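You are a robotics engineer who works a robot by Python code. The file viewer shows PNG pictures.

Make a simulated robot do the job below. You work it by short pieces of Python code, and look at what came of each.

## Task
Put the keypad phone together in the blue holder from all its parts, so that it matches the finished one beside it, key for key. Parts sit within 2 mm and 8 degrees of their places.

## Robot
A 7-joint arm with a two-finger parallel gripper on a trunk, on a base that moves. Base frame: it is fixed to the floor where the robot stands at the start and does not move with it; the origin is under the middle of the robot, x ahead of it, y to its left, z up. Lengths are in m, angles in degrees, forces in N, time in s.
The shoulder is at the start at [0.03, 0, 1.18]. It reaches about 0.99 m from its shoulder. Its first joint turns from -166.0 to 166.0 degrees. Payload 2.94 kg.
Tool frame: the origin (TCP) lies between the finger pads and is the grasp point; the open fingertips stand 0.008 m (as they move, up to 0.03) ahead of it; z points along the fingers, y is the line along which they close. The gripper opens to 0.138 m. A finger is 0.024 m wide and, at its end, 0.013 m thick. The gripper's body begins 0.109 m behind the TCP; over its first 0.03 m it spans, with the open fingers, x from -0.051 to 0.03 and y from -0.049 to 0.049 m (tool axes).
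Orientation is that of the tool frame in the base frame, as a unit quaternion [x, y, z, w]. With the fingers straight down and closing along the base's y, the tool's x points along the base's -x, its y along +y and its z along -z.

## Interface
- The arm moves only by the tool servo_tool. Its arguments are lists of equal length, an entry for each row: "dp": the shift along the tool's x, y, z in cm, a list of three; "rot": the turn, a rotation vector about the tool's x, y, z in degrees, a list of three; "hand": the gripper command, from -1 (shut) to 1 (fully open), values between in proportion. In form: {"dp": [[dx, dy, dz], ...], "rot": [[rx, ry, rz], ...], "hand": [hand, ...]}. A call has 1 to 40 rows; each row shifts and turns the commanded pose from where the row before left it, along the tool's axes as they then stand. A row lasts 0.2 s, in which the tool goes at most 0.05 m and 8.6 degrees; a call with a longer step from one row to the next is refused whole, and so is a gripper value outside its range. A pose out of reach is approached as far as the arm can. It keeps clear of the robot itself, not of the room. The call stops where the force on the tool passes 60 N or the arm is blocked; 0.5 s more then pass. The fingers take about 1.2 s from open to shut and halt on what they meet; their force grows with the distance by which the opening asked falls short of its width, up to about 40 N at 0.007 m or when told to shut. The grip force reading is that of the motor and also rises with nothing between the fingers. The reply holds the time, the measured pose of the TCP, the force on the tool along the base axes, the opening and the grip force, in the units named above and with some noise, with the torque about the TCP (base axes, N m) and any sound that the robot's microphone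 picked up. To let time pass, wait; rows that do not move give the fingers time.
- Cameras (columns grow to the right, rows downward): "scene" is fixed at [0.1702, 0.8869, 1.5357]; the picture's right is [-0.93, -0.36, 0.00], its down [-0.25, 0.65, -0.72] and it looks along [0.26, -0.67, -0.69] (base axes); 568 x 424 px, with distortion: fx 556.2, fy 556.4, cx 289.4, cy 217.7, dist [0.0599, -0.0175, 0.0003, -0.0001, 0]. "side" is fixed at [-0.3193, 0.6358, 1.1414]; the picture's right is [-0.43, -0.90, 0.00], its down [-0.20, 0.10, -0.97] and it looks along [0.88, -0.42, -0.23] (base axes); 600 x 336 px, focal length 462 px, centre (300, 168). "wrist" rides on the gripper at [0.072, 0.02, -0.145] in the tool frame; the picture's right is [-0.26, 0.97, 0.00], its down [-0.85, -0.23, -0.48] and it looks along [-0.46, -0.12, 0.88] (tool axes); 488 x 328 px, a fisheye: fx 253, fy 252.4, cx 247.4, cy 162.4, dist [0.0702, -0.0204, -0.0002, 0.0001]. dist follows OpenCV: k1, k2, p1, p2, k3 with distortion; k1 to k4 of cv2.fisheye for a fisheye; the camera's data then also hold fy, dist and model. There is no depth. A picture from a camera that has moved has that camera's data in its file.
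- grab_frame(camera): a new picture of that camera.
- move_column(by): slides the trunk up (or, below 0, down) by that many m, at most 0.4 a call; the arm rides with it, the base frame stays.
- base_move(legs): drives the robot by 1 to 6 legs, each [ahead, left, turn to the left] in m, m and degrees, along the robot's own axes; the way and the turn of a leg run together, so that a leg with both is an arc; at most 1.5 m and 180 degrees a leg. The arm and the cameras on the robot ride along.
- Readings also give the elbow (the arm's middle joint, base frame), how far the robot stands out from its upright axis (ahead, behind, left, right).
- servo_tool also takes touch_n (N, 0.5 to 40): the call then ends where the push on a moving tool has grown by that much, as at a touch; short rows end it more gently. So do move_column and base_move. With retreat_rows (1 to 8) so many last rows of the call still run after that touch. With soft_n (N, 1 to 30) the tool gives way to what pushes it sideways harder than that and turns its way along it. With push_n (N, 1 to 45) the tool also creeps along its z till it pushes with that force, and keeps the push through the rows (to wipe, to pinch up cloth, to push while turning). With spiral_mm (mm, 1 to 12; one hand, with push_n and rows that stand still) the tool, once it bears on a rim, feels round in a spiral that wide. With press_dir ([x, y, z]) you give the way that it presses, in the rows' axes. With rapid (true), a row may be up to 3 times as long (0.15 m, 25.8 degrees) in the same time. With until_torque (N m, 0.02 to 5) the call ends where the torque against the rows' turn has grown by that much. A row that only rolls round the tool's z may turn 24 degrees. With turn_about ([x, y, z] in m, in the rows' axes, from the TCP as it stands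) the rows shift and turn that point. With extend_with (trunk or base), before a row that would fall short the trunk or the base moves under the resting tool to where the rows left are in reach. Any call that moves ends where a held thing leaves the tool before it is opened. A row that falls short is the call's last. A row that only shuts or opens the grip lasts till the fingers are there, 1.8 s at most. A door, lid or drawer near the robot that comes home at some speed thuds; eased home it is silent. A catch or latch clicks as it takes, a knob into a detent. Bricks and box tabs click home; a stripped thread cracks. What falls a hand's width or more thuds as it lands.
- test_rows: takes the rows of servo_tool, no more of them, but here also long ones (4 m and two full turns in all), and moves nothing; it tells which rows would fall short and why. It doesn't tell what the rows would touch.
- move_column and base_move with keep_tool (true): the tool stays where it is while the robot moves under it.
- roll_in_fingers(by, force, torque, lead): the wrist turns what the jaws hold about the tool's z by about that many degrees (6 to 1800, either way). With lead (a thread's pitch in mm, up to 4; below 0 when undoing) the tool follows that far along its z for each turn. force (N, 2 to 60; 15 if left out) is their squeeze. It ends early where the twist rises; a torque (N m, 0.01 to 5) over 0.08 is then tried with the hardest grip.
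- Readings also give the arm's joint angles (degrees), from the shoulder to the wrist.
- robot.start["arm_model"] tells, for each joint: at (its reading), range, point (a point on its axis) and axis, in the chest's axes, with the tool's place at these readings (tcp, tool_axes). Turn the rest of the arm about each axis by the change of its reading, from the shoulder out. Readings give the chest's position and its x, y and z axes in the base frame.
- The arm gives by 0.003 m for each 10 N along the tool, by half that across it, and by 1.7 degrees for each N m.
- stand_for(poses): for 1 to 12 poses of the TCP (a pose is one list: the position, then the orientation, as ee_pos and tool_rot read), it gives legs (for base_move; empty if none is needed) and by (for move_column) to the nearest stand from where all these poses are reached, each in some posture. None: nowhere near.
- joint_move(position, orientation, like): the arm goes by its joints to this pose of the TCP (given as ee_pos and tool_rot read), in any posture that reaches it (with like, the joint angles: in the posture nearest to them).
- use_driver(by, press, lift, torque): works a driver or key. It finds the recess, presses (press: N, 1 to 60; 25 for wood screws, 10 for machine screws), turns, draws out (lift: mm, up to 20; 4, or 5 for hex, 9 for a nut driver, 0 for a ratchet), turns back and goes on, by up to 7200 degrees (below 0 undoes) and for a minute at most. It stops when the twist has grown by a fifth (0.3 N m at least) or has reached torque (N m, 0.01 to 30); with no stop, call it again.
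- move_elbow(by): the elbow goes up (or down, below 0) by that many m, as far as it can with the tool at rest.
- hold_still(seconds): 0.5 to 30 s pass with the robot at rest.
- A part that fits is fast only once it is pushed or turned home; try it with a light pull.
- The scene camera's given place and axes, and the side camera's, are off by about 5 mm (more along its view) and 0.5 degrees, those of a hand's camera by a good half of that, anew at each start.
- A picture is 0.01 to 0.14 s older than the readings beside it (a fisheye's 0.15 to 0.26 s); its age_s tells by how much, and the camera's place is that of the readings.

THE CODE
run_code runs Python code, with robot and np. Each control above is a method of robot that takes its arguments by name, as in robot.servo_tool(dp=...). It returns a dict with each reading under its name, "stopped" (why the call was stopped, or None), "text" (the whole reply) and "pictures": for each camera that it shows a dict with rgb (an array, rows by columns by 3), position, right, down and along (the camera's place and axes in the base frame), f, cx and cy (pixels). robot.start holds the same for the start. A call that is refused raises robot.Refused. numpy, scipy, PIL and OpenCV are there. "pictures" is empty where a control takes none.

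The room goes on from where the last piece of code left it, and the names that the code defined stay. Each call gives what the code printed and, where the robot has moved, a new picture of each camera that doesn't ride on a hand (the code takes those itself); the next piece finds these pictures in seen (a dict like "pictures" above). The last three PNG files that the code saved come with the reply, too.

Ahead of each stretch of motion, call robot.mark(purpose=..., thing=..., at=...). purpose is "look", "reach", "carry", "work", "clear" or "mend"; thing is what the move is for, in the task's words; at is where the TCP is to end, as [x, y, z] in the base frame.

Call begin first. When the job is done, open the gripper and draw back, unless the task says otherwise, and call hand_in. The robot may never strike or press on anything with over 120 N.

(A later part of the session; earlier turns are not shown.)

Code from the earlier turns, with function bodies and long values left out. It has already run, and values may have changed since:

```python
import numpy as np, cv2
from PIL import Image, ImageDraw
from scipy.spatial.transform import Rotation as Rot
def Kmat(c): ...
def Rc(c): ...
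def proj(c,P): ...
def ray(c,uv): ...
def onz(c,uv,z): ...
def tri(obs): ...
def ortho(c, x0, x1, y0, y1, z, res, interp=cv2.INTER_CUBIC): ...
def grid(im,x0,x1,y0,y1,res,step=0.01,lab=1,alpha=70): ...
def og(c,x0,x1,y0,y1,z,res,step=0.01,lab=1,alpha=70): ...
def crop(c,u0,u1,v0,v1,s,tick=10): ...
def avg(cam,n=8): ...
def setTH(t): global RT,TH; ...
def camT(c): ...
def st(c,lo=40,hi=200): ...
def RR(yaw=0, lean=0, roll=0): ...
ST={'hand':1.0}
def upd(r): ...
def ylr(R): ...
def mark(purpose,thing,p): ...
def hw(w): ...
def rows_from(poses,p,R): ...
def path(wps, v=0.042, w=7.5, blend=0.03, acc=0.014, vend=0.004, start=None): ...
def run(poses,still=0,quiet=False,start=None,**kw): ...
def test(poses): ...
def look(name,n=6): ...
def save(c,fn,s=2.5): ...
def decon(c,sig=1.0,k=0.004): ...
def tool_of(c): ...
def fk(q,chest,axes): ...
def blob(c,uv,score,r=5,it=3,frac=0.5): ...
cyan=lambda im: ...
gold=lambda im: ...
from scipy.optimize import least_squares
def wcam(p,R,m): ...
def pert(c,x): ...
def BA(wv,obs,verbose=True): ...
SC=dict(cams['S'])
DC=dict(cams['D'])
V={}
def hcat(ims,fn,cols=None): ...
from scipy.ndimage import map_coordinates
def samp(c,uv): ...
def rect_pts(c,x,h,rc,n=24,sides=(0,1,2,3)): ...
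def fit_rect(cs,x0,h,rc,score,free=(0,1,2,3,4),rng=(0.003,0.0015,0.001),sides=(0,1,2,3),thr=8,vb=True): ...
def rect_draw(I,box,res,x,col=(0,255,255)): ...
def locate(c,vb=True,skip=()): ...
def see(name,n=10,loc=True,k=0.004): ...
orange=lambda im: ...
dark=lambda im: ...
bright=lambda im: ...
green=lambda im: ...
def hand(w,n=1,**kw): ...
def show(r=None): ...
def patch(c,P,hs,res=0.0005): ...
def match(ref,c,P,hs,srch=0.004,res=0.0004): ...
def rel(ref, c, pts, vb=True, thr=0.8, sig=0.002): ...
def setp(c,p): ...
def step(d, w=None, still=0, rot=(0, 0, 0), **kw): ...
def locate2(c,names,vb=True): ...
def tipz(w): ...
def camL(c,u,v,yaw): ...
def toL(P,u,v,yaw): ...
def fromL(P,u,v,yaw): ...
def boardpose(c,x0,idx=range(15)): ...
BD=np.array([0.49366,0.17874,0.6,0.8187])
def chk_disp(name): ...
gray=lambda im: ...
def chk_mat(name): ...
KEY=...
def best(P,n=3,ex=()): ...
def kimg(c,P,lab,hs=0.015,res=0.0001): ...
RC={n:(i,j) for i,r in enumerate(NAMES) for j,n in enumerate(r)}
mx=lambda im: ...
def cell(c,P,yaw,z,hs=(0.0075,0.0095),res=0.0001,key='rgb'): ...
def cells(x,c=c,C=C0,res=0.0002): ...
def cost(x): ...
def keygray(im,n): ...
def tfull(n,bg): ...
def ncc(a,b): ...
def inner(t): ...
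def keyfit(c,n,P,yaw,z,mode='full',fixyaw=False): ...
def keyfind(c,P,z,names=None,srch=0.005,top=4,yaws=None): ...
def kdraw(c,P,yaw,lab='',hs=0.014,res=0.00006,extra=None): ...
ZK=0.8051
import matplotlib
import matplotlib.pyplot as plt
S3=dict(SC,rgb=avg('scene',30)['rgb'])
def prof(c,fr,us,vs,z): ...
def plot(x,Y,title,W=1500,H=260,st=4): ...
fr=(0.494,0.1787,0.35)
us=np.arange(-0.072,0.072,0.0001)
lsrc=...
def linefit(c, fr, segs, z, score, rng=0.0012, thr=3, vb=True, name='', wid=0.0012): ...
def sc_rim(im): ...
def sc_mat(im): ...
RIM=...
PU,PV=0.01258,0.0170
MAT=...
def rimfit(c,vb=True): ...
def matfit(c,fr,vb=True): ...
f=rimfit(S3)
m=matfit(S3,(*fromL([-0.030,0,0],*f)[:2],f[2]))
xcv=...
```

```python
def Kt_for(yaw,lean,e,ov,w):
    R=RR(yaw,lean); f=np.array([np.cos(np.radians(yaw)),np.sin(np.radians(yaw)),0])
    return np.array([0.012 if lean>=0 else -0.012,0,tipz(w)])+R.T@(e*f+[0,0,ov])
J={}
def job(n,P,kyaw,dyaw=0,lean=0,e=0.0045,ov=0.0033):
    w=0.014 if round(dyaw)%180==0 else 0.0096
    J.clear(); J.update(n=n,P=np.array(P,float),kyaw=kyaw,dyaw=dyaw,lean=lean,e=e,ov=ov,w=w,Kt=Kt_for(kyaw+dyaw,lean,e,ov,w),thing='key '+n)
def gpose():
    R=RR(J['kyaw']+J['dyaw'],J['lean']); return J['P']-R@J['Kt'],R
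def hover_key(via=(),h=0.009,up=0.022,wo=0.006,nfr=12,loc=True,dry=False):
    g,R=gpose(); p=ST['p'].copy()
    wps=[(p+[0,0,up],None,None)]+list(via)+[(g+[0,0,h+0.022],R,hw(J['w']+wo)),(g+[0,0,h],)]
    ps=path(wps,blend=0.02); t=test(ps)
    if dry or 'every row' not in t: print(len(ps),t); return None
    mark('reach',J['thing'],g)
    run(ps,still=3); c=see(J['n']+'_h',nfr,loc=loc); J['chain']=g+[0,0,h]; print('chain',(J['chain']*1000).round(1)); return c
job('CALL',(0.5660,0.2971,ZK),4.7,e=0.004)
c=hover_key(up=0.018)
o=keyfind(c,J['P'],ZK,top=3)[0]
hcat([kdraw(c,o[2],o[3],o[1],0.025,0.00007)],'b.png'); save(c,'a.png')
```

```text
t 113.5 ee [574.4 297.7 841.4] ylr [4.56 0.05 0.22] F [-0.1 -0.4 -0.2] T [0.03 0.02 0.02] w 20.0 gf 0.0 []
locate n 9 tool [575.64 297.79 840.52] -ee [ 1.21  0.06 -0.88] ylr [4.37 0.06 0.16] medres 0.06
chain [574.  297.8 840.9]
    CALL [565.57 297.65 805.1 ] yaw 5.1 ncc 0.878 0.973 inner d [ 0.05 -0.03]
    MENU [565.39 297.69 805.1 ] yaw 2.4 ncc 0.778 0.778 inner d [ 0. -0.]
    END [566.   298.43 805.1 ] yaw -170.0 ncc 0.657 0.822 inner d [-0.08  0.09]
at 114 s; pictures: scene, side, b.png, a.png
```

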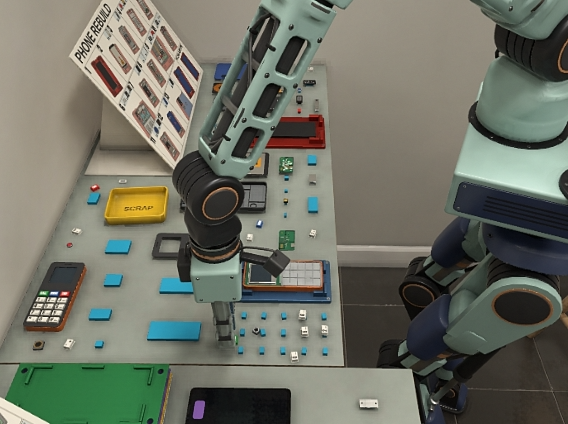

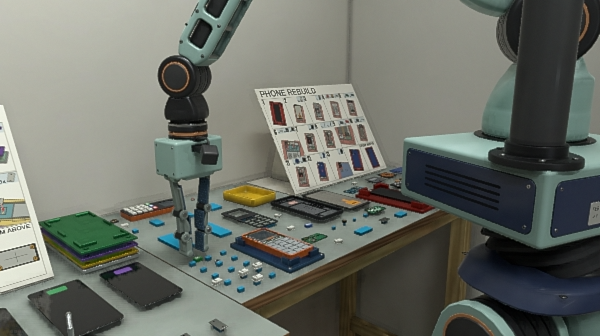

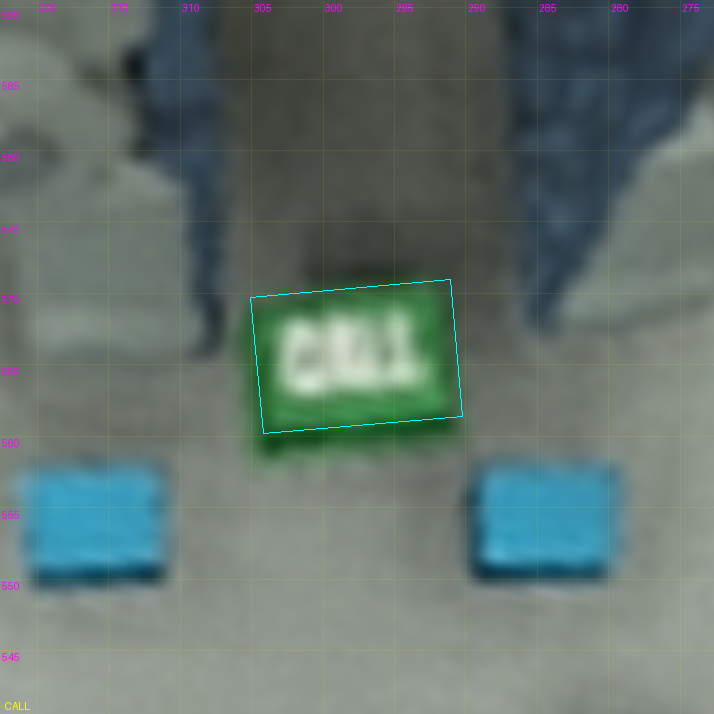

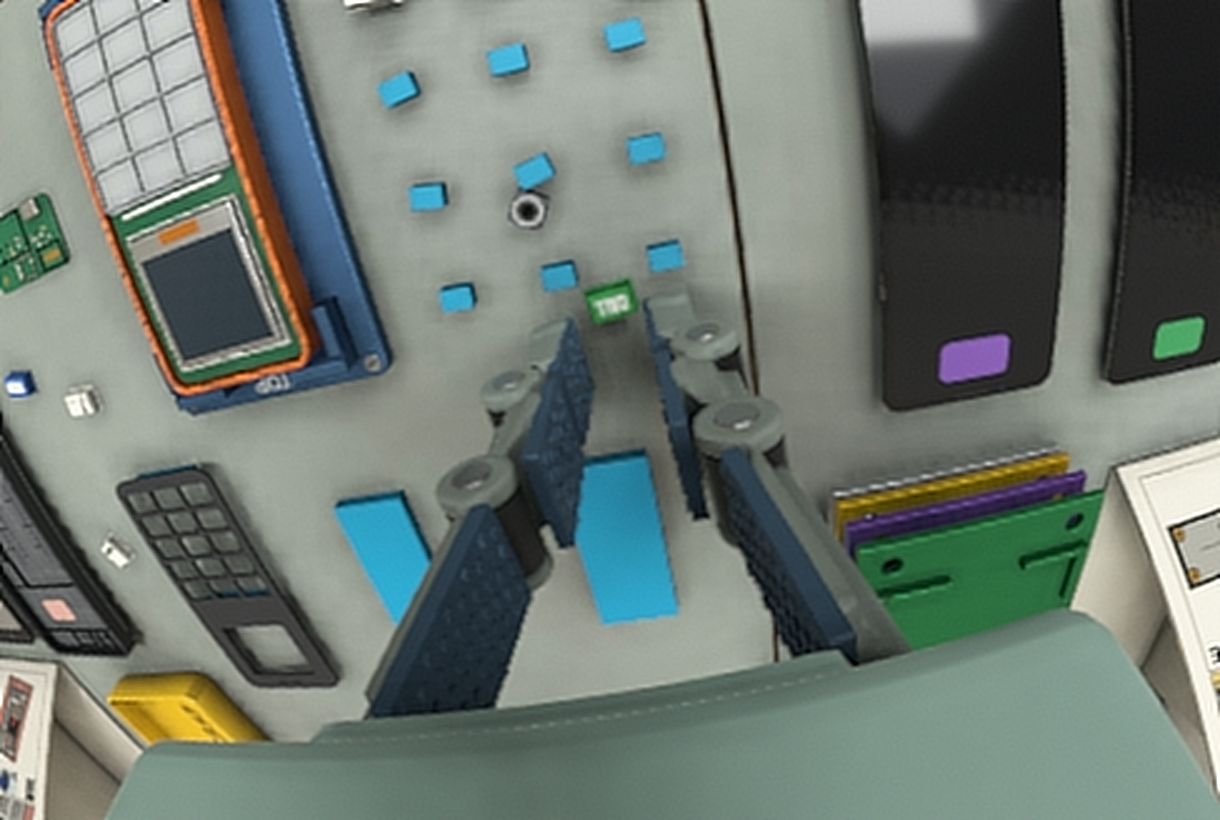

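```python
def grip_key(P=None,kyaw=None,loc=True,sq=0.0035):
    if P is not None: J['P']=np.array(P,float)
    if kyaw is not None: J['kyaw']=kyaw
    g,R=gpose(); p=ST['p'].copy(); R1=ST['R']; h=ST['hand']
    mid=Rot.from_matrix(R1.T@R).as_rotvec()
    n=max(3,int(np.ceil(np.degrees(np.linalg.norm(mid))/5))+1); ps=[]
    for k in range(1,n+1):
        a=min(1,k/(n-1)); b=[0.3,0.72,1][k-1] if n==3 else (k/n)**1.5
        ps.append((np.r_[p[:2]+(g-p)[:2]*a,p[2]+(g-p)[2]*b],R1@Rot.from_rotvec(mid*a).as_matrix(),h))
    run(ps,still=1,quiet=True)
    hand(J['w']-sq); step([0,0,0],still=1)
    return see(J['n']+'_g',10,loc=loc)
def inhand(c,zk=None):
    # key top centre in tool axes; with zk the key still stands on the bench
    P=c['tp']+c['tR']@J['Kt']; z=P[2] if zk is None else zk; yaw=ylr(c['tR'])[0]-J['dyaw']
    Q,y,s=keyfit(c,J['n'],P,yaw,z); Q2,_,s2=keyfit(c,J['n'],Q,yaw,z,'inner',True)
    K=c['tR'].T@(Q2-c['tp']); print('in hand',(K*1000).round(2),'planned',(J['Kt']*1000).round(2),'full-fit d',((Q-Q2)*1000).round(2)[:2],'dyaw %.1f'%(y-yaw),'ncc %.2f %.2f'%(s,s2))
    return K,Q2,yaw
c=grip_key(o[2],o[3])
K,Q,yaw=inhand(c,ZK); J['Kt']=K
kdraw(c,Q,yaw,'',0.02,0.00005).save('b.png')
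```

```text
t 115.2 ee [571.  299.4 835.6] ylr [ 5.14  0.11 -0.03] F [-0.2 -0.3  1.1] T [ 0.02  0.02 -0.01] w 11.9 gf 4.4 []
t 115.7 ee [571.  299.4 835.6] ylr [ 5.14  0.11 -0.03] F [-0.1  0.1  2. ] T [-0.01  0.04  0.02] w 11.9 gf 4.2 []
locate n 9 tool [573.24 298.88 832.71] -ee [ 2.24 -0.55 -2.89] ylr [ 5.27  0.11 -0.05] medres 0.09
in hand [ 7.97 -0.11 27.59] planned [ 8.   -0.   26.77] full-fit d [-0.05 -0.13] dyaw -1.6 ncc 0.77 0.92
at 116 s; pictures: scene, side, b.png
```

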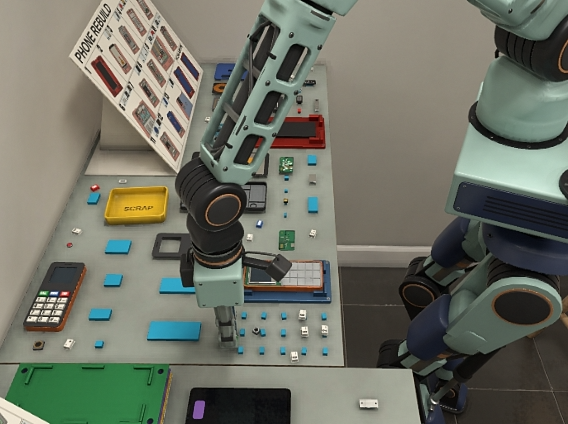

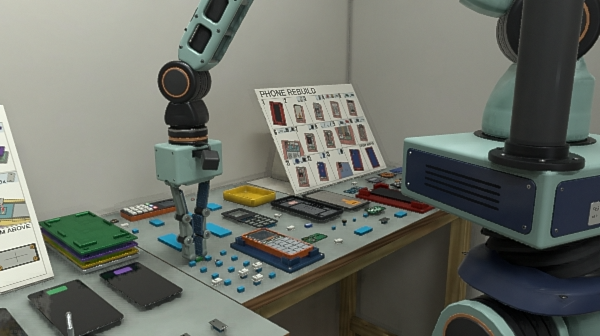

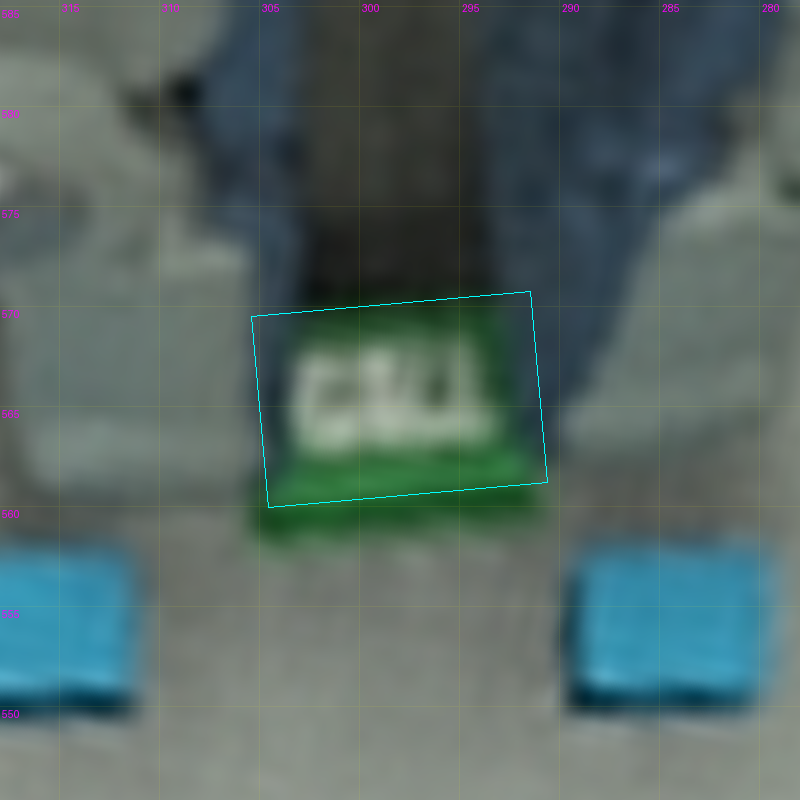

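```python
mark('mend','key CALL',ST['p']-[0,0,0.002])
hand(0.020)
r=step([[0,0,-0.0008]]*8,touch_n=2)
c=see('CALL_t',16)
o=keyfind(c,J['P'],ZK,names=['CALL'],top=1)[0]
print('touch TCP z',c['tp'][2]*1000,'tip model',tipz(0.020)*1000)
hcat([kdraw(c,o[2],o[3],'',0.02,0.00005)],'b.png')
# key height by triangulating the legend over views from far apart
for k in ('di4','di5','sp10','ma4','v2','sh1','CALL_h','CALL_t','ba2','ph0','ba0'):
    cc=V[k]
    Q,y,s=keyfit(cc,'CALL',(0.5656,0.2976),5,ZK,'inner',True); d=Q-cc['position']; print(k,(Q[:2]*1000).round(2),(d[:2]/-d[2]).round(3),round(s,2))
```

```text
t 116.5 ee [570.7 299.2 835.2] ylr [ 5.14  0.11 -0.03] F [0.3 0.  0.9] T [-0.03  0.04  0.03] w 20.3 gf 0.1 []
t 118.6 ee [571.9 298.4 829.1] ylr [ 5.14  0.11 -0.03] F [-0.2 -0.   0.7] T [0.03 0.02 0.01] w 20.3 gf 0.0 ['stopped in row 8: the force on the tool changed by as much as was asked; the commanded pose now lies on the ro']
locate n 9 tool [573.02 298.69 827.99] -ee [ 1.14  0.34 -1.11] ylr [ 5.19  0.07 -0.05] medres 0.04
    CALL [565.35 297.84 805.1 ] yaw 4.2 ncc 0.837 0.950 inner d [0.   0.03]
touch TCP z 827.9886997953796 tip model 30.439095471676634
di4 [565.37 296.65] [0.533 0.498] 0.97
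di5 [565.29 296.71] [0.558 0.529] 0.97
sp10 [565.22 296.61] [0.551 0.551] 0.97
ma4 [564.89 296.72] [0.841 0.501] 0.93
v2 [566.36 297.73] [-0.102 -0.013] 0.96
sh1 [567.14 295.45] [-0.132 -0.042] 0.66
CALL_h [565.62 297.62] [ 0.339 -0.073] 0.97
CALL_t [565.36 297.88] [ 0.381 -0.08 ] 0.95
ba2 [565.6 297.6] [0.404 0.264] 0.0
ph0 [567.75 297.06] [-1.201  0.076] 0.9
ba0 [567.74 297.53] [-1.342 -0.149] 0.89
at 119 s; pictures: scene, side, b.png
```

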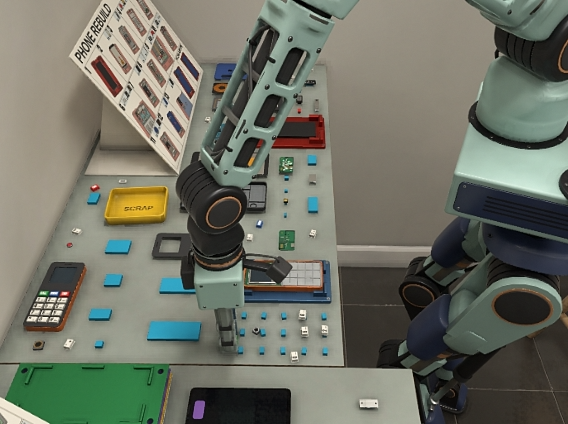

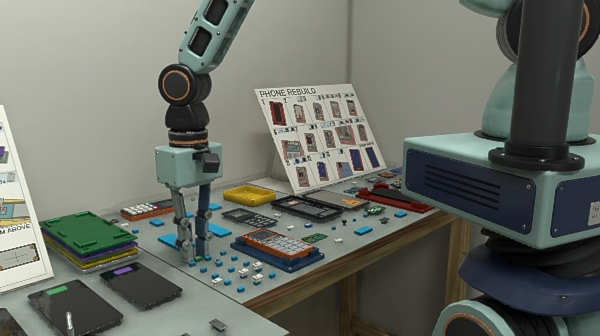

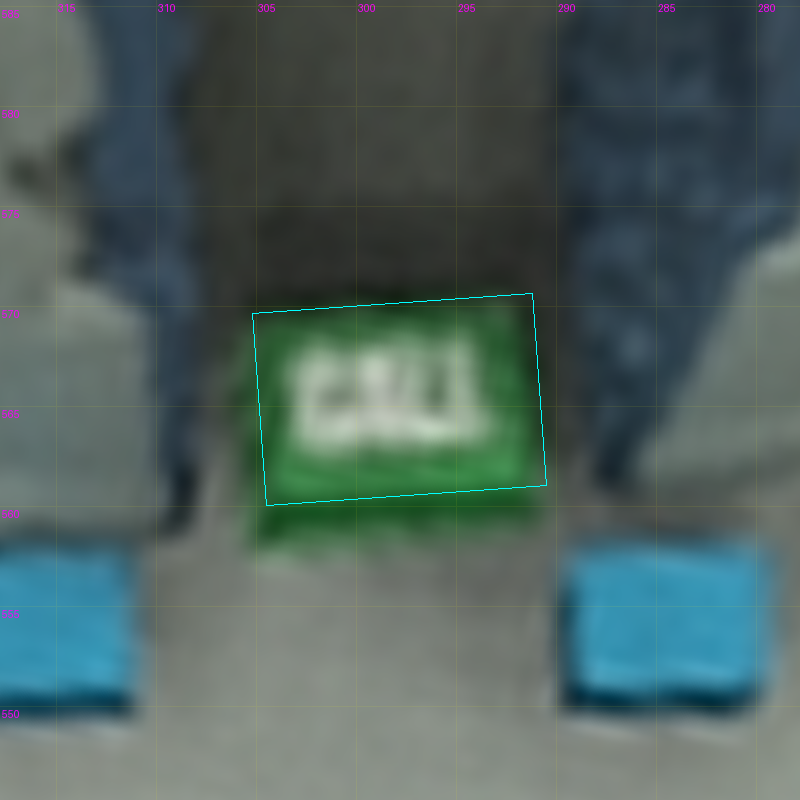

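```python
ZK=0.8035; ZB=0.7976
Q,y,s=keyfit(c,'CALL',(0.566,0.2978),5,ZK)
job('CALL',Q,5.0,e=0.004,ov=0.0035); g,R=gpose(); d=g-ST['p']; print(d*1000)
step([d],still=1); hand(0.0105); step([0,0,0],still=1)
c=see('CALL_g',10)
K,Q,yaw=inhand(c,ZK); J['Kt']=K
kdraw(c,Q,yaw,'',0.02,0.00005).save('b.png')
```

```text
[ 0.90982824 -0.27961644  2.08513832]
t 119.1 ee [573.2 299.7 832.3] ylr [ 5.14  0.11 -0.03] F [ 0.5 -0.2  0.3] T [-0.02  0.03 -0.02] w 20.3 gf 0.1 []
t 119.9 ee [573.4 299.7 832.3] ylr [ 5.14  0.11 -0.03] F [0.2 0.  0.2] T [0.02 0.02 0.01] w 14.0 gf 17.3 []
t 120.4 ee [573.4 299.7 832.3] ylr [ 5.14  0.11 -0.03] F [0.1 0.  0.3] T [ 0.02 -0.02 -0.01] w 14.0 gf 17.0 []
locate n 9 tool [573.91 298.77 830.03] -ee [ 0.56 -0.95 -2.27] ylr [ 5.29  0.07 -0.09] medres 0.08
in hand [ 8.03 -0.31 26.52] planned [ 8.   -0.   26.57] full-fit d [-0.04 -0.03] dyaw -1.3 ncc 0.82 0.93
at 120 s; pictures: scene, side, b.png
```

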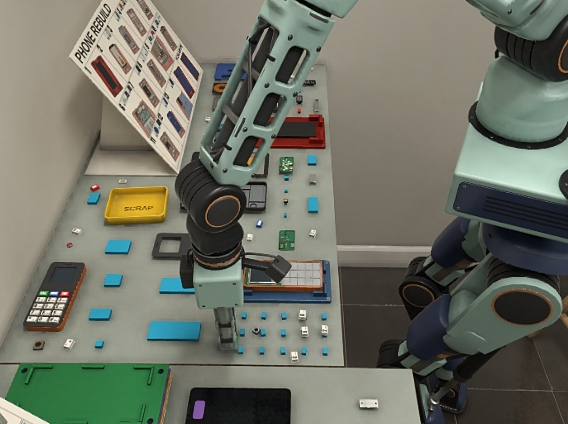

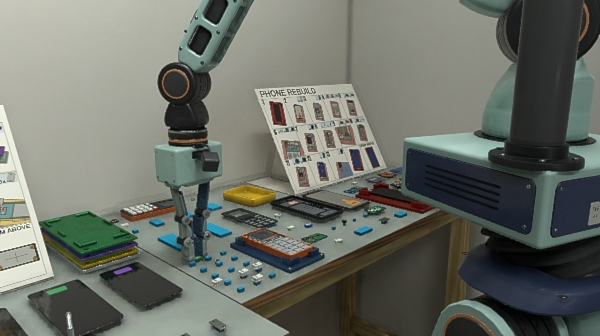

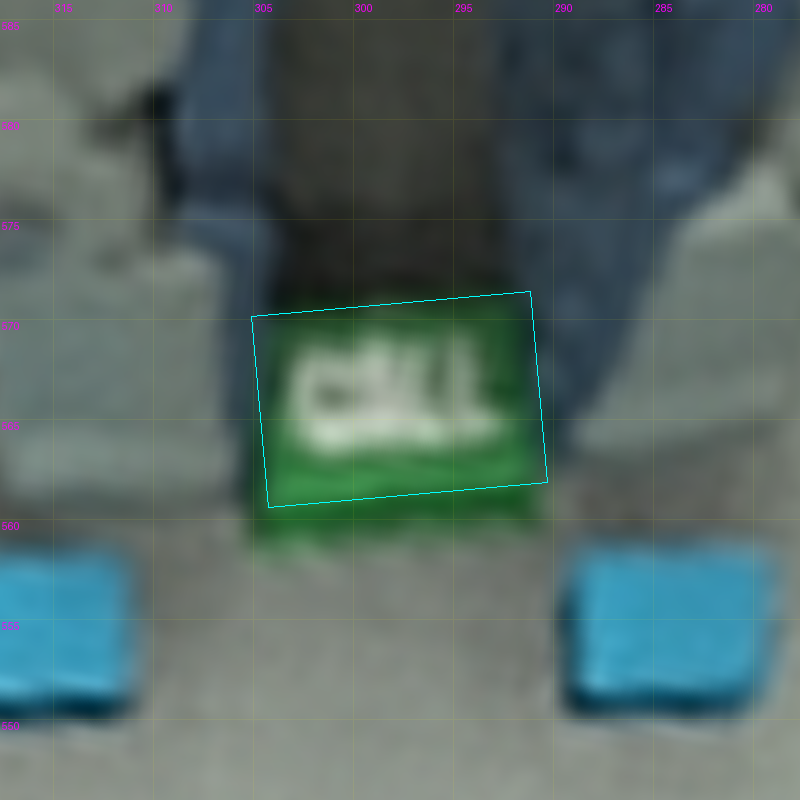

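```python
ZS=0.8257; MREL=np.array([-0.0299,-0.0004,0.0]); RIM0=np.array([0.49365,0.1789,0.38])
def seat(n,fr=None,m=None):
    i,j=RC[n]; fr=RIM0 if fr is None else fr
    if m is None: m=np.r_[fromL([MREL[0],MREL[1],0],*fr)[:2],fr[2]+MREL[2]]
    return fromL([(2-i)*PU,(1-j)*PV,ZS],*m),m[2]
def carry_key(h=0.004,via=(),lift=0.045,pyaw=None,dry=False):
    S,y=seat(J['n']); ty=y+J['dyaw'] if pyaw is None else y+pyaw; R=RR(ty,J['lean']); tg=S-R@J['Kt']; p=ST['p'].copy()
    wps=[(p+[0,0,lift],)]+list(via)+[(tg+[0,0,h+0.018],R),(tg+[0,0,h],)]
    ps=path(wps,blend=0.018); t=test(ps)
    if dry or 'every row' not in t: print(len(ps),t); return
    mark('carry',J['thing'],tg); run(ps,still=3); return check_key('_p')
def check_key(tag,held=True,nfr=12):
    c=see(J['n']+tag,nfr); f=rimfit(c)
    m0=np.r_[fromL([MREL[0],MREL[1],0],*f)[:2],f[2]+MREL[2]]; m=matfit(c,m0); print('   mat in rim',(toL([m[0],m[1],0],*f)*1000).round(2)[:2],round(m[2]-f[2],2))
    S,y=seat(J['n'],m=m); S2,_=seat(J['n'],f)
    if held: K,Q,yaw=inhand(c)
    else:
        Q,yaw,s=keyfit(c,J['n'],S,y,ZS); Q,_,s2=keyfit(c,J['n'],Q,yaw,ZS,'inner',True); print('   ncc %.2f %.2f'%(s,s2))
    print('   key - seat (by mat)',((Q-S)*1000).round(2),'(by rim)',((Q-S2)*1000).round(2),'yaw %.2f'%((yaw-y+180)%360-180)); J['err']=Q-(S+S2)/2; J['eyaw']=(yaw-y+180)%360-180
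    ims=[]
    for z,P in ((Q[2],Q),(0.8205,None)):
        hs=0.022; res=0.000065; I=kimg(c,np.r_[S[:2],z],'z %.1f'%(z*1000),hs,res); box=(S[0]-hs,S[0]+hs,S[1]-hs,S[1]+hs)
        if P is not None: rect_draw(I,box,res,[P[0],P[1],yaw,0.0096,0.014])
        else:
            for nn in RC: Sx,_=seat(nn,m=m); rect_draw(I,box,res,[Sx[0],Sx[1],y,PU,PV],(255,80,80)) if sum(RC[nn])%2==0 else None
        ims.append(I)
    hcat(ims,'b.png'); return c
c=carry_key(lift=0.035); save(c,'a.png')
```

```text
t 122.7 ee [496.4 196.5 857.9] ylr [0.22 0.02 0.11] F [-0.   0.2  0.1] T [0.01 0.01 0.02] w 14.0 gf 16.4 []
locate n 12 tool [496.32 195.49 856.79] -ee [-0.11 -0.98 -1.11] ylr [0.48 0.06 0.  ] medres 0.09
rim [4.940e+02 1.788e+02 4.500e-01] n [(8, 0.07), (16, 0.04)]
mat [4.6411e+02 1.7822e+02 1.4000e-01] n [(9, 0.05), (7, 0.06)]
   mat in rim [-29.9   -0.34] -0.32
in hand [ 7.99 -0.39 26.52] planned [ 8.03 -0.31 26.52] full-fit d [-0.05 -0.01] dyaw -1.8 ncc 0.73 0.90
   key - seat (by mat) [-0.86 -0.25  4.55] (by rim) [-0.76 -0.32  4.55] yaw 0.34
at 123 s; pictures: scene, side, b.png, a.png
```

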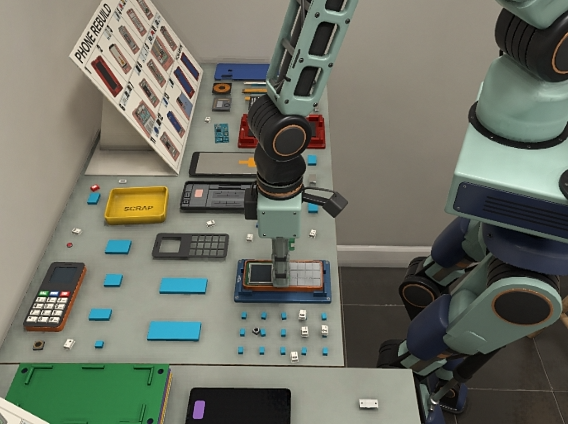

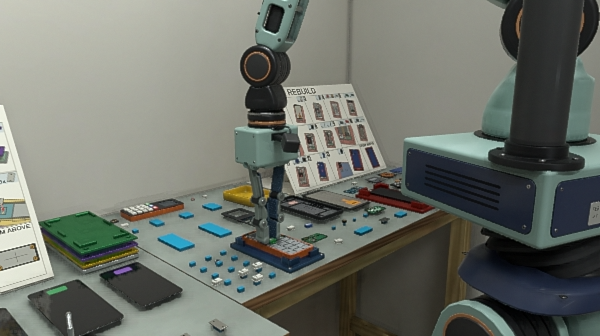

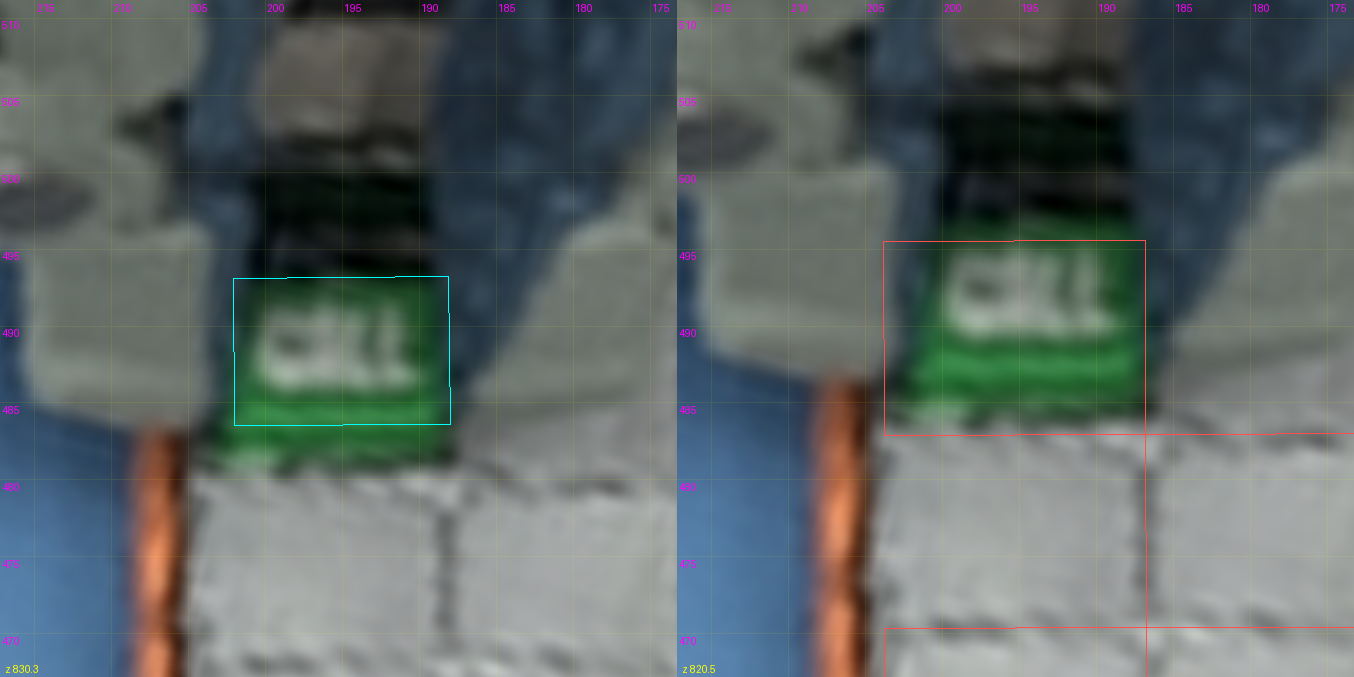

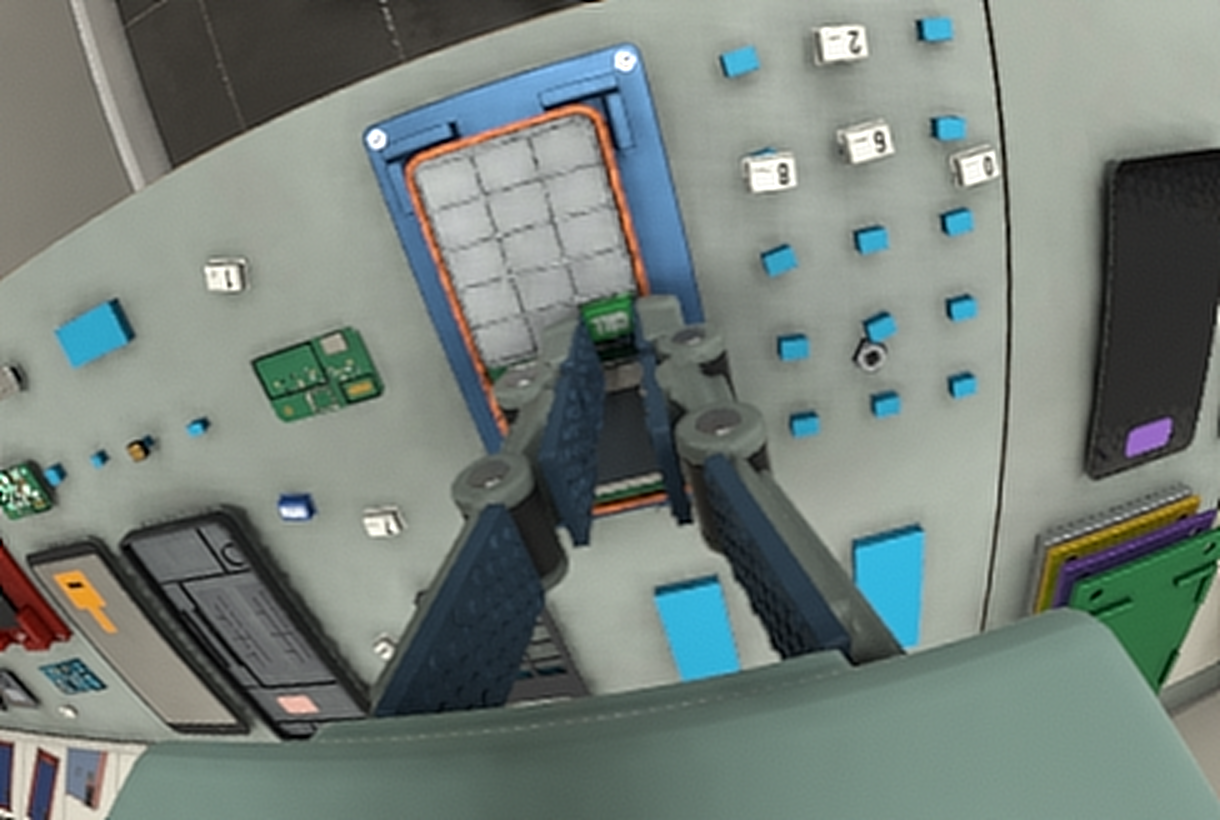

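```python
def lower_key(corr=None,pre=0.0015,n=9,tn=2.0,yaw=True,check=True):
    e=J['err'] if corr is None else -np.array(corr)
    step([[-e[0]*.7,-e[1]*.7,-pre*.5],[-e[0]*.3,-e[1]*.3,-pre*.5]],rot=(0,0,-J['eyaw'] if yaw and abs(J['eyaw'])>0.5 else 0))
    r=step([[0,0,-0.0008]]*n,touch_n=tn)
    return check_key('_d') if check else None
c=lower_key()
```

```text
t 123.4 ee [496.4 196.5 855. ] ylr [0.22 0.02 0.11] F [-0.5  0.3  0.4] T [ 0.    0.01 -0.02] w 14.0 gf 17.0 []
t 125.0 ee [496.6 196.6 853.8] ylr [0.22 0.02 0.11] F [0.9 0.1 0.5] T [-0.02  0.01  0.01] w 14.0 gf 16.7 ['stopped in row 6: the force on the tool changed by as much as was asked; the commanded pose now lies on the ro']
locate n 11 tool [497.56 195.64 852.89] -ee [ 0.97 -0.98 -0.91] ylr [ 0.5   0.04 -0.02] medres 0.09
rim [4.9410e+02 1.7886e+02 4.7000e-01] n [(7, 0.1), (16, 0.08)]
mat [ 4.6443e+02  1.7838e+02 -2.0000e-02] n [(8, 0.12), (6, 0.1)]
   mat in rim [-29.67  -0.23] -0.49
in hand [ 8.01 -0.36 26.52] planned [ 8.03 -0.31 26.52] full-fit d [0.01 0.02] dyaw -1.5 ncc 0.75 0.91
   key - seat (by mat) [-0.02 -0.18  0.67] (by rim) [ 0.35 -0.22  0.67] yaw 0.52
at 125 s; pictures: scene, side, b.png
```

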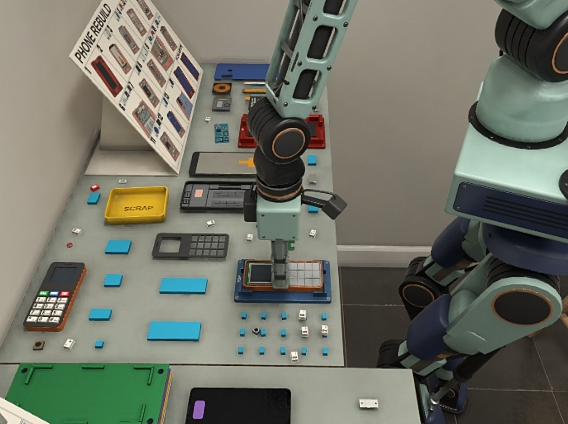

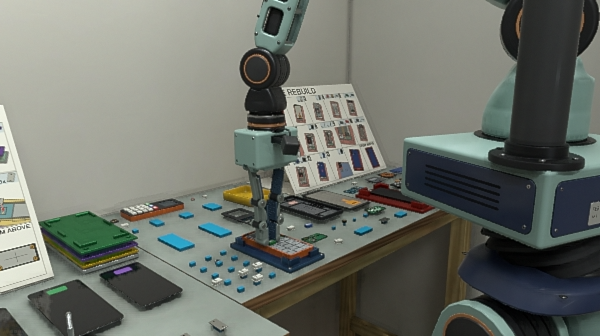

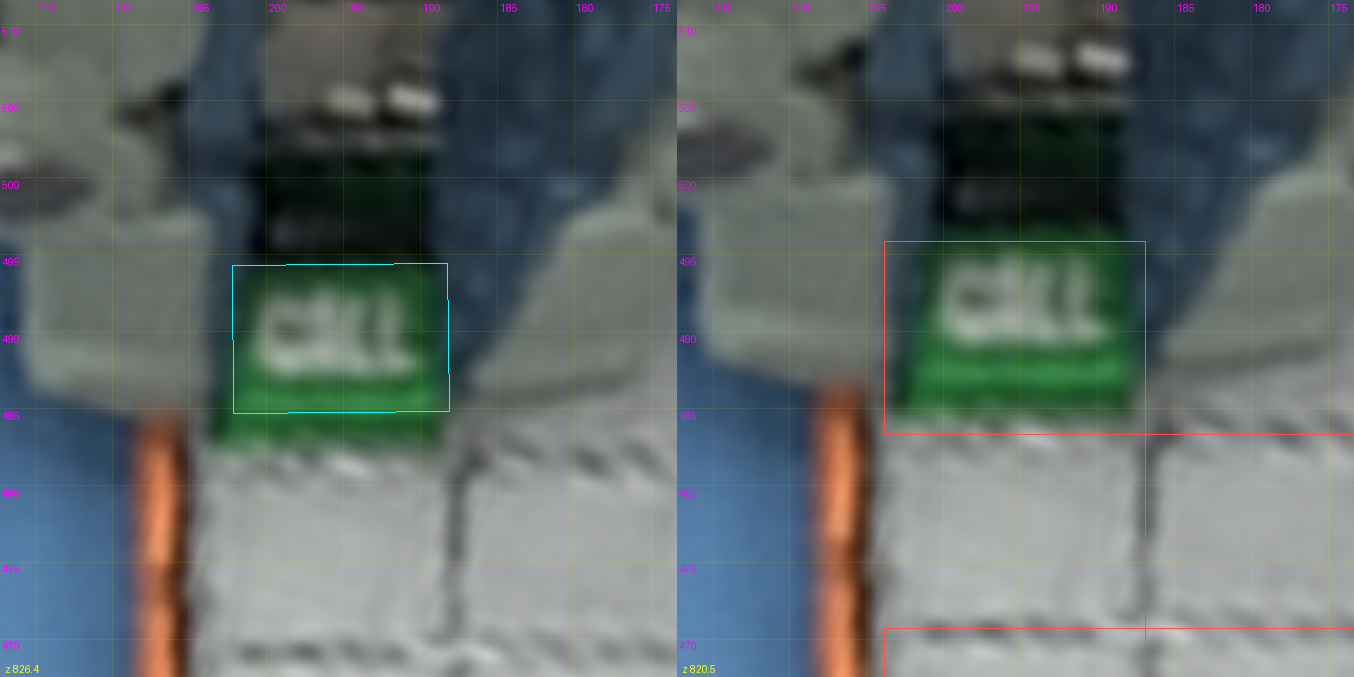

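```python
def release_key(up=0.007,wo=0.002,chk=True):
    mark('clear',J['thing'],ST['p']+[0,0,up])
    hand(J['w']+wo)
    step([[0,0,up*.4],[0,0,up*.6]],still=3 if chk else 0)
    return check_key('_r',held=False) if chk else None
c=release_key()
D2=dict(DC,rgb=avg('side',10)['rgb']); crop(D2,255,315,215,265,18).save('c.png')
```

```text
t 125.9 ee [496.8 195.8 852.7] ylr [0.22 0.02 0.11] F [0.2 0.2 0.1] T [-0.01  0.01  0.05] w 16.2 gf 0.0 []
t 127.0 ee [496.5 197.9 860.8] ylr [0.22 0.02 0.11] F [ 0.  -0.   0.1] T [0.01 0.02 0.01] w 16.2 gf 0.1 []
locate n 12 tool [497.24 195.6  859.94] -ee [ 0.69 -2.32 -0.86] ylr [0.41 0.05 0.09] medres 0.06
rim [4.9394e+02 1.7883e+02 2.8000e-01] n [(9, 0.05), (14, 0.06)]
mat [ 4.6429e+02  1.7841e+02 -5.0000e-02] n [(9, 0.09), (8, 0.05)]
   mat in rim [-29.65  -0.28] -0.33
   ncc 0.78 0.94
   key - seat (by mat) [-0.12 -0.55  0.  ] (by rim) [ 0.23 -0.58  0.  ] yaw -2.14
at 127 s; pictures: scene, side, b.png, c.png
```

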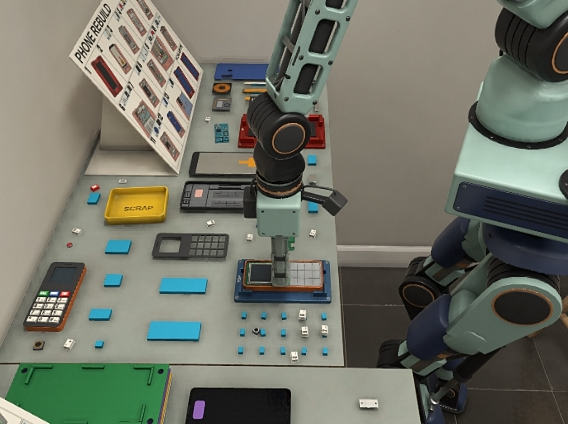

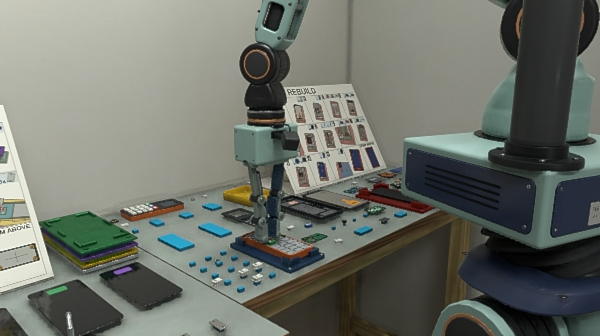

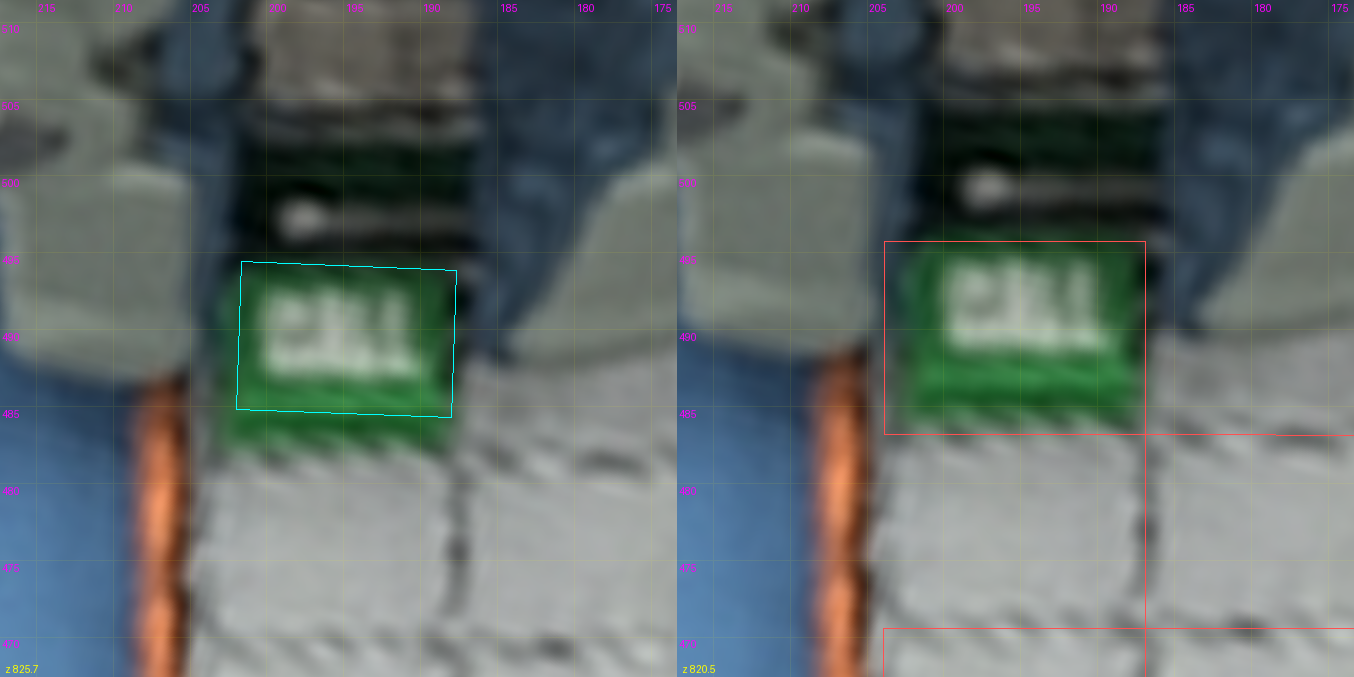

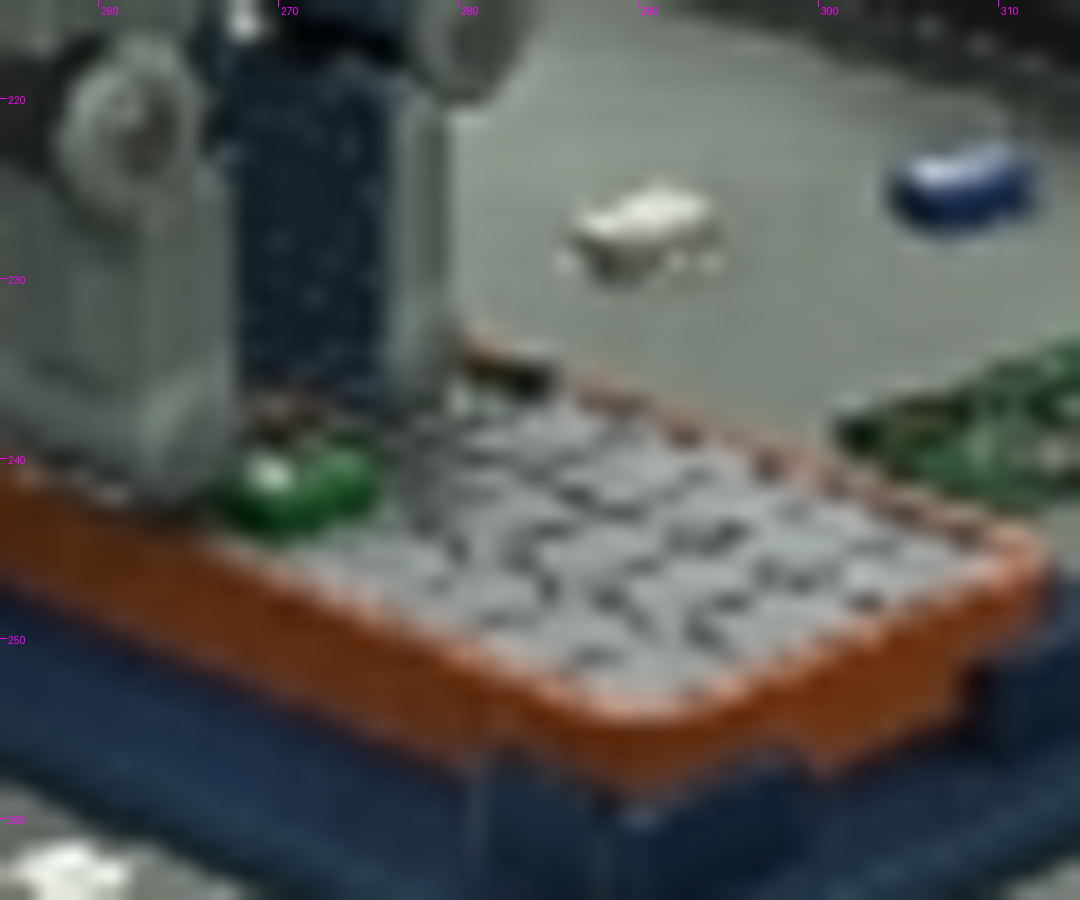

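```python
mark('work','key CALL',[0.492,0.1955,0.855])
step([[-0.003,0,0],[-0.002,0,-0.001]],w=0.006,still=1)
r=step([[0,0,-0.001]]*10,touch_n=10)
c=see('CALL_s',6); print('tips at',(c['tp'][2]-tipz(c['w']))*1000)
# survey of the far keys
ims=[]
for n in ('J','K','L','END'):
    P=np.array(KEY[n]); P[2]=ZK
    ims.append(kimg(SC,P,n+' scene',0.03,0.00016))
for n,k in (('J','sp6'),('J','ma4'),('END','di0'),('END','v2')):
    P=np.array(KEY[n]); P[2]=ZK
    ims.append(kimg(V[k],P,n+' '+k,0.03,0.00016))
hcat(ims,'a.png',4)
print(tri([(SC,(207.3,118.3)),(DC,(354,182.3))])); print(tri([(SC,(291.8,76)),(DC,(451.3,181.5))])); print(tri([(SC,(310.5,68)),(DC,(474,182))])); print(tri([(SC,(94,186.6)),(V['di0'],(91.5,256.5))]))
```

```text
t 128.0 ee [491.  196.9 859.1] ylr [0.22 0.02 0.11] F [-1.   0.3 -0.5] T [ 0.03 -0.   -0.02] w 6.2 gf 0.1 []
t 130.3 ee [492.  196.5 855.9] ylr [0.22 0.02 0.11] F [ 0.4 -0.6  0.9] T [-0.04  0.01 -0.02] w 6.2 gf 0.1 ['stopped in row 9: the force on the tool changed by as much as was asked; the commanded pose now lies on the ro']
locate n 12 tool [492.45 195.54 855.43] -ee [ 0.48 -0.98 -0.47] ylr [0.35 0.   0.1 ] medres 0.06
tips at 826.024446450853
(array([ 0.68498568, -0.30138347,  0.80143955]), [array([-0.2 ,  0.43]), array([ 0.27, -0.27])])
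(array([ 0.4921337 , -0.4996955 ,  0.80133944]), [array([-0.05,  0.1 ]), array([ 0.07, -0.07])])
(array([ 0.44406212, -0.54115777,  0.80121596]), [array([-0.13,  0.22]), array([ 0.17, -0.17])])
(array([ 0.88415992, -0.06298066,  0.79363857]), [array([-0.27,  0.37]), array([-0.67,  0.05])])
at 130 s; pictures: scene, side, a.png
```

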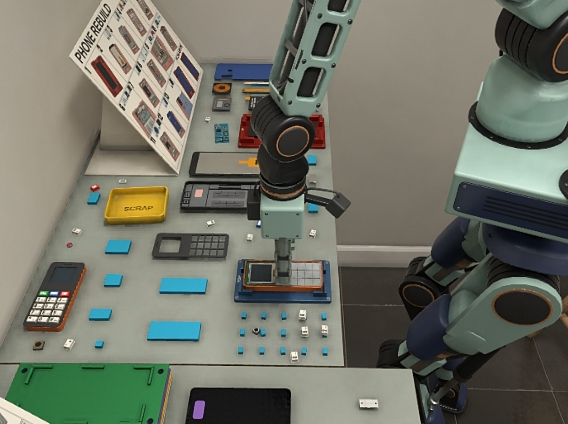

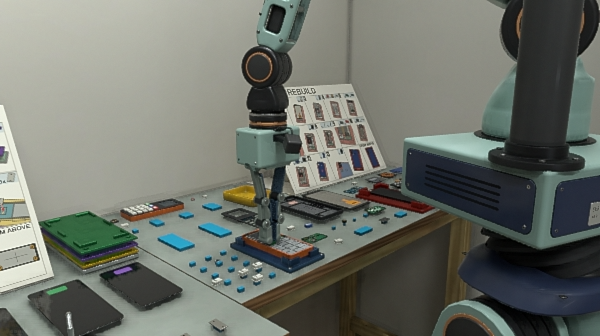

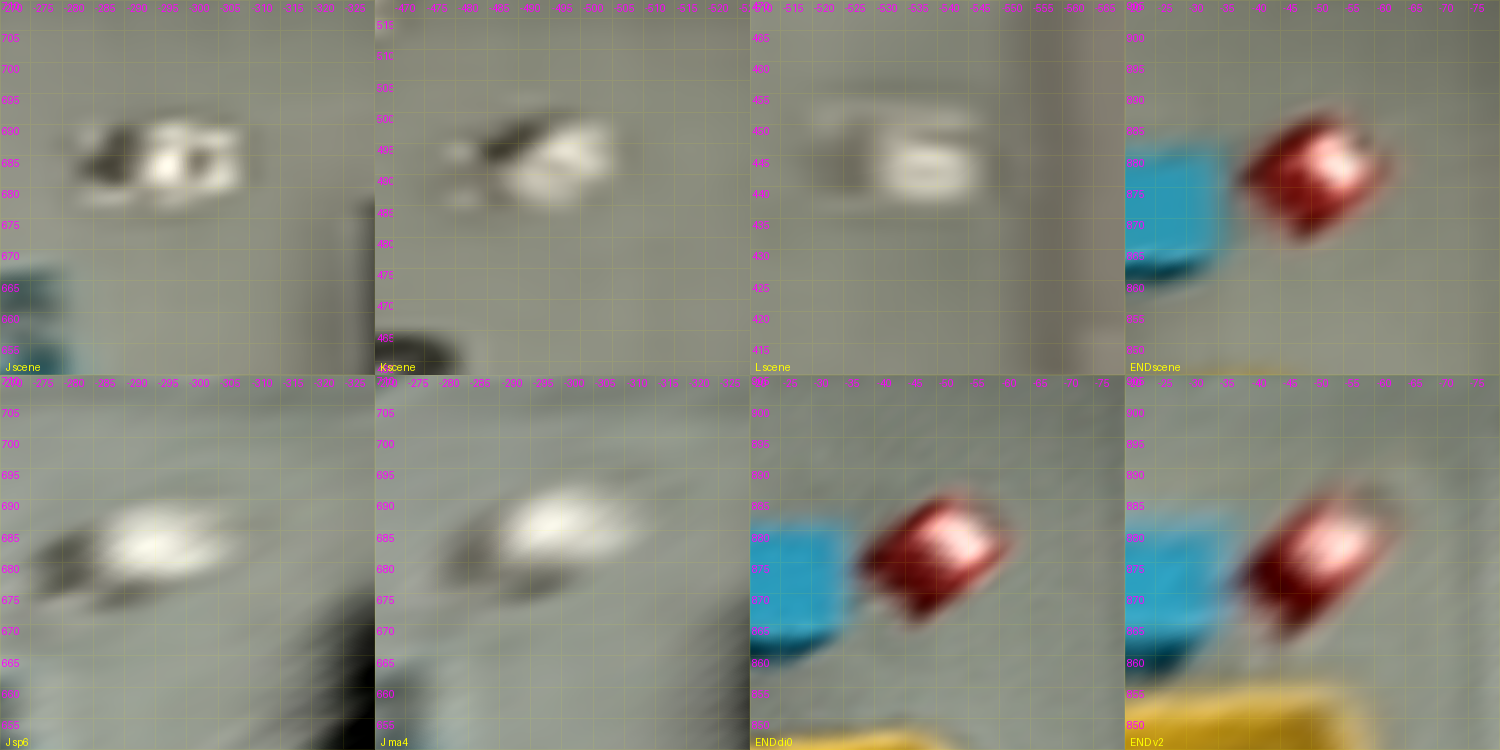

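```python
job('3',(0.8775,0.0698,ZK),-107.6,dyaw=90,lean=18,e=0.004,ov=0.0045)
g,R=gpose(); print(g*1000,J['Kt']*1000)
def body_clear(p,R):
    B=np.array([[x,y,z] for x in(-0.051,0.03) for y in(-0.049,0.049) for z in(-0.109,-0.17)]); W=p+B@R.T
    return 'body max u %.0f min v %.0f min z %.0f'%(W[:,0].max()*1000,W[:,1].min()*1000,W[:,2].min()*1000)
print(body_clear(g,R))
c=hover_key(via=[([0.66,0.14,0.895],RR(-8,8),hw(0.0156))],h=0.011,loc=False,nfr=20)
if c:
    o=keyfind(c,J['P'],ZK,top=4)[0]
    hcat([kdraw(c,o[2],o[3],o[1],0.025,0.00007)],'b.png'); save(c,'a.png')
```

```text
[875.81037415  70.33598089 830.97758365] [6.80519746e+00 7.16790153e-18 2.66804985e+01]
body max u 905 min v 19 min z 925
t 133.7 ee [875.   71.8 841.3] ylr [-17.46  17.96  -0.23] F [-0.1 -0.3 -0.5] T [ 0.03 -0.   -0.03] w 14.5 gf 0.2 []
chain [875.8  70.3 842. ]
    5 [877.58  69.22 803.5 ] yaw -109.6 ncc 0.679 0.913 inner d [ 0.39 -0.29]
    8 [877.51  69.18 803.5 ] yaw -111.0 ncc 0.658 0.838 inner d [ 0.4 -0.4]
    CALL [870.88  72.74 803.5 ] yaw -164.7 ncc 0.549 0.617 inner d [0.12 0.06]
    MENU [871.14  72.49 803.5 ] yaw -171.9 ncc 0.550 0.555 inner d [0.18 0.09]
at 134 s; pictures: scene, side, b.png, a.png
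```

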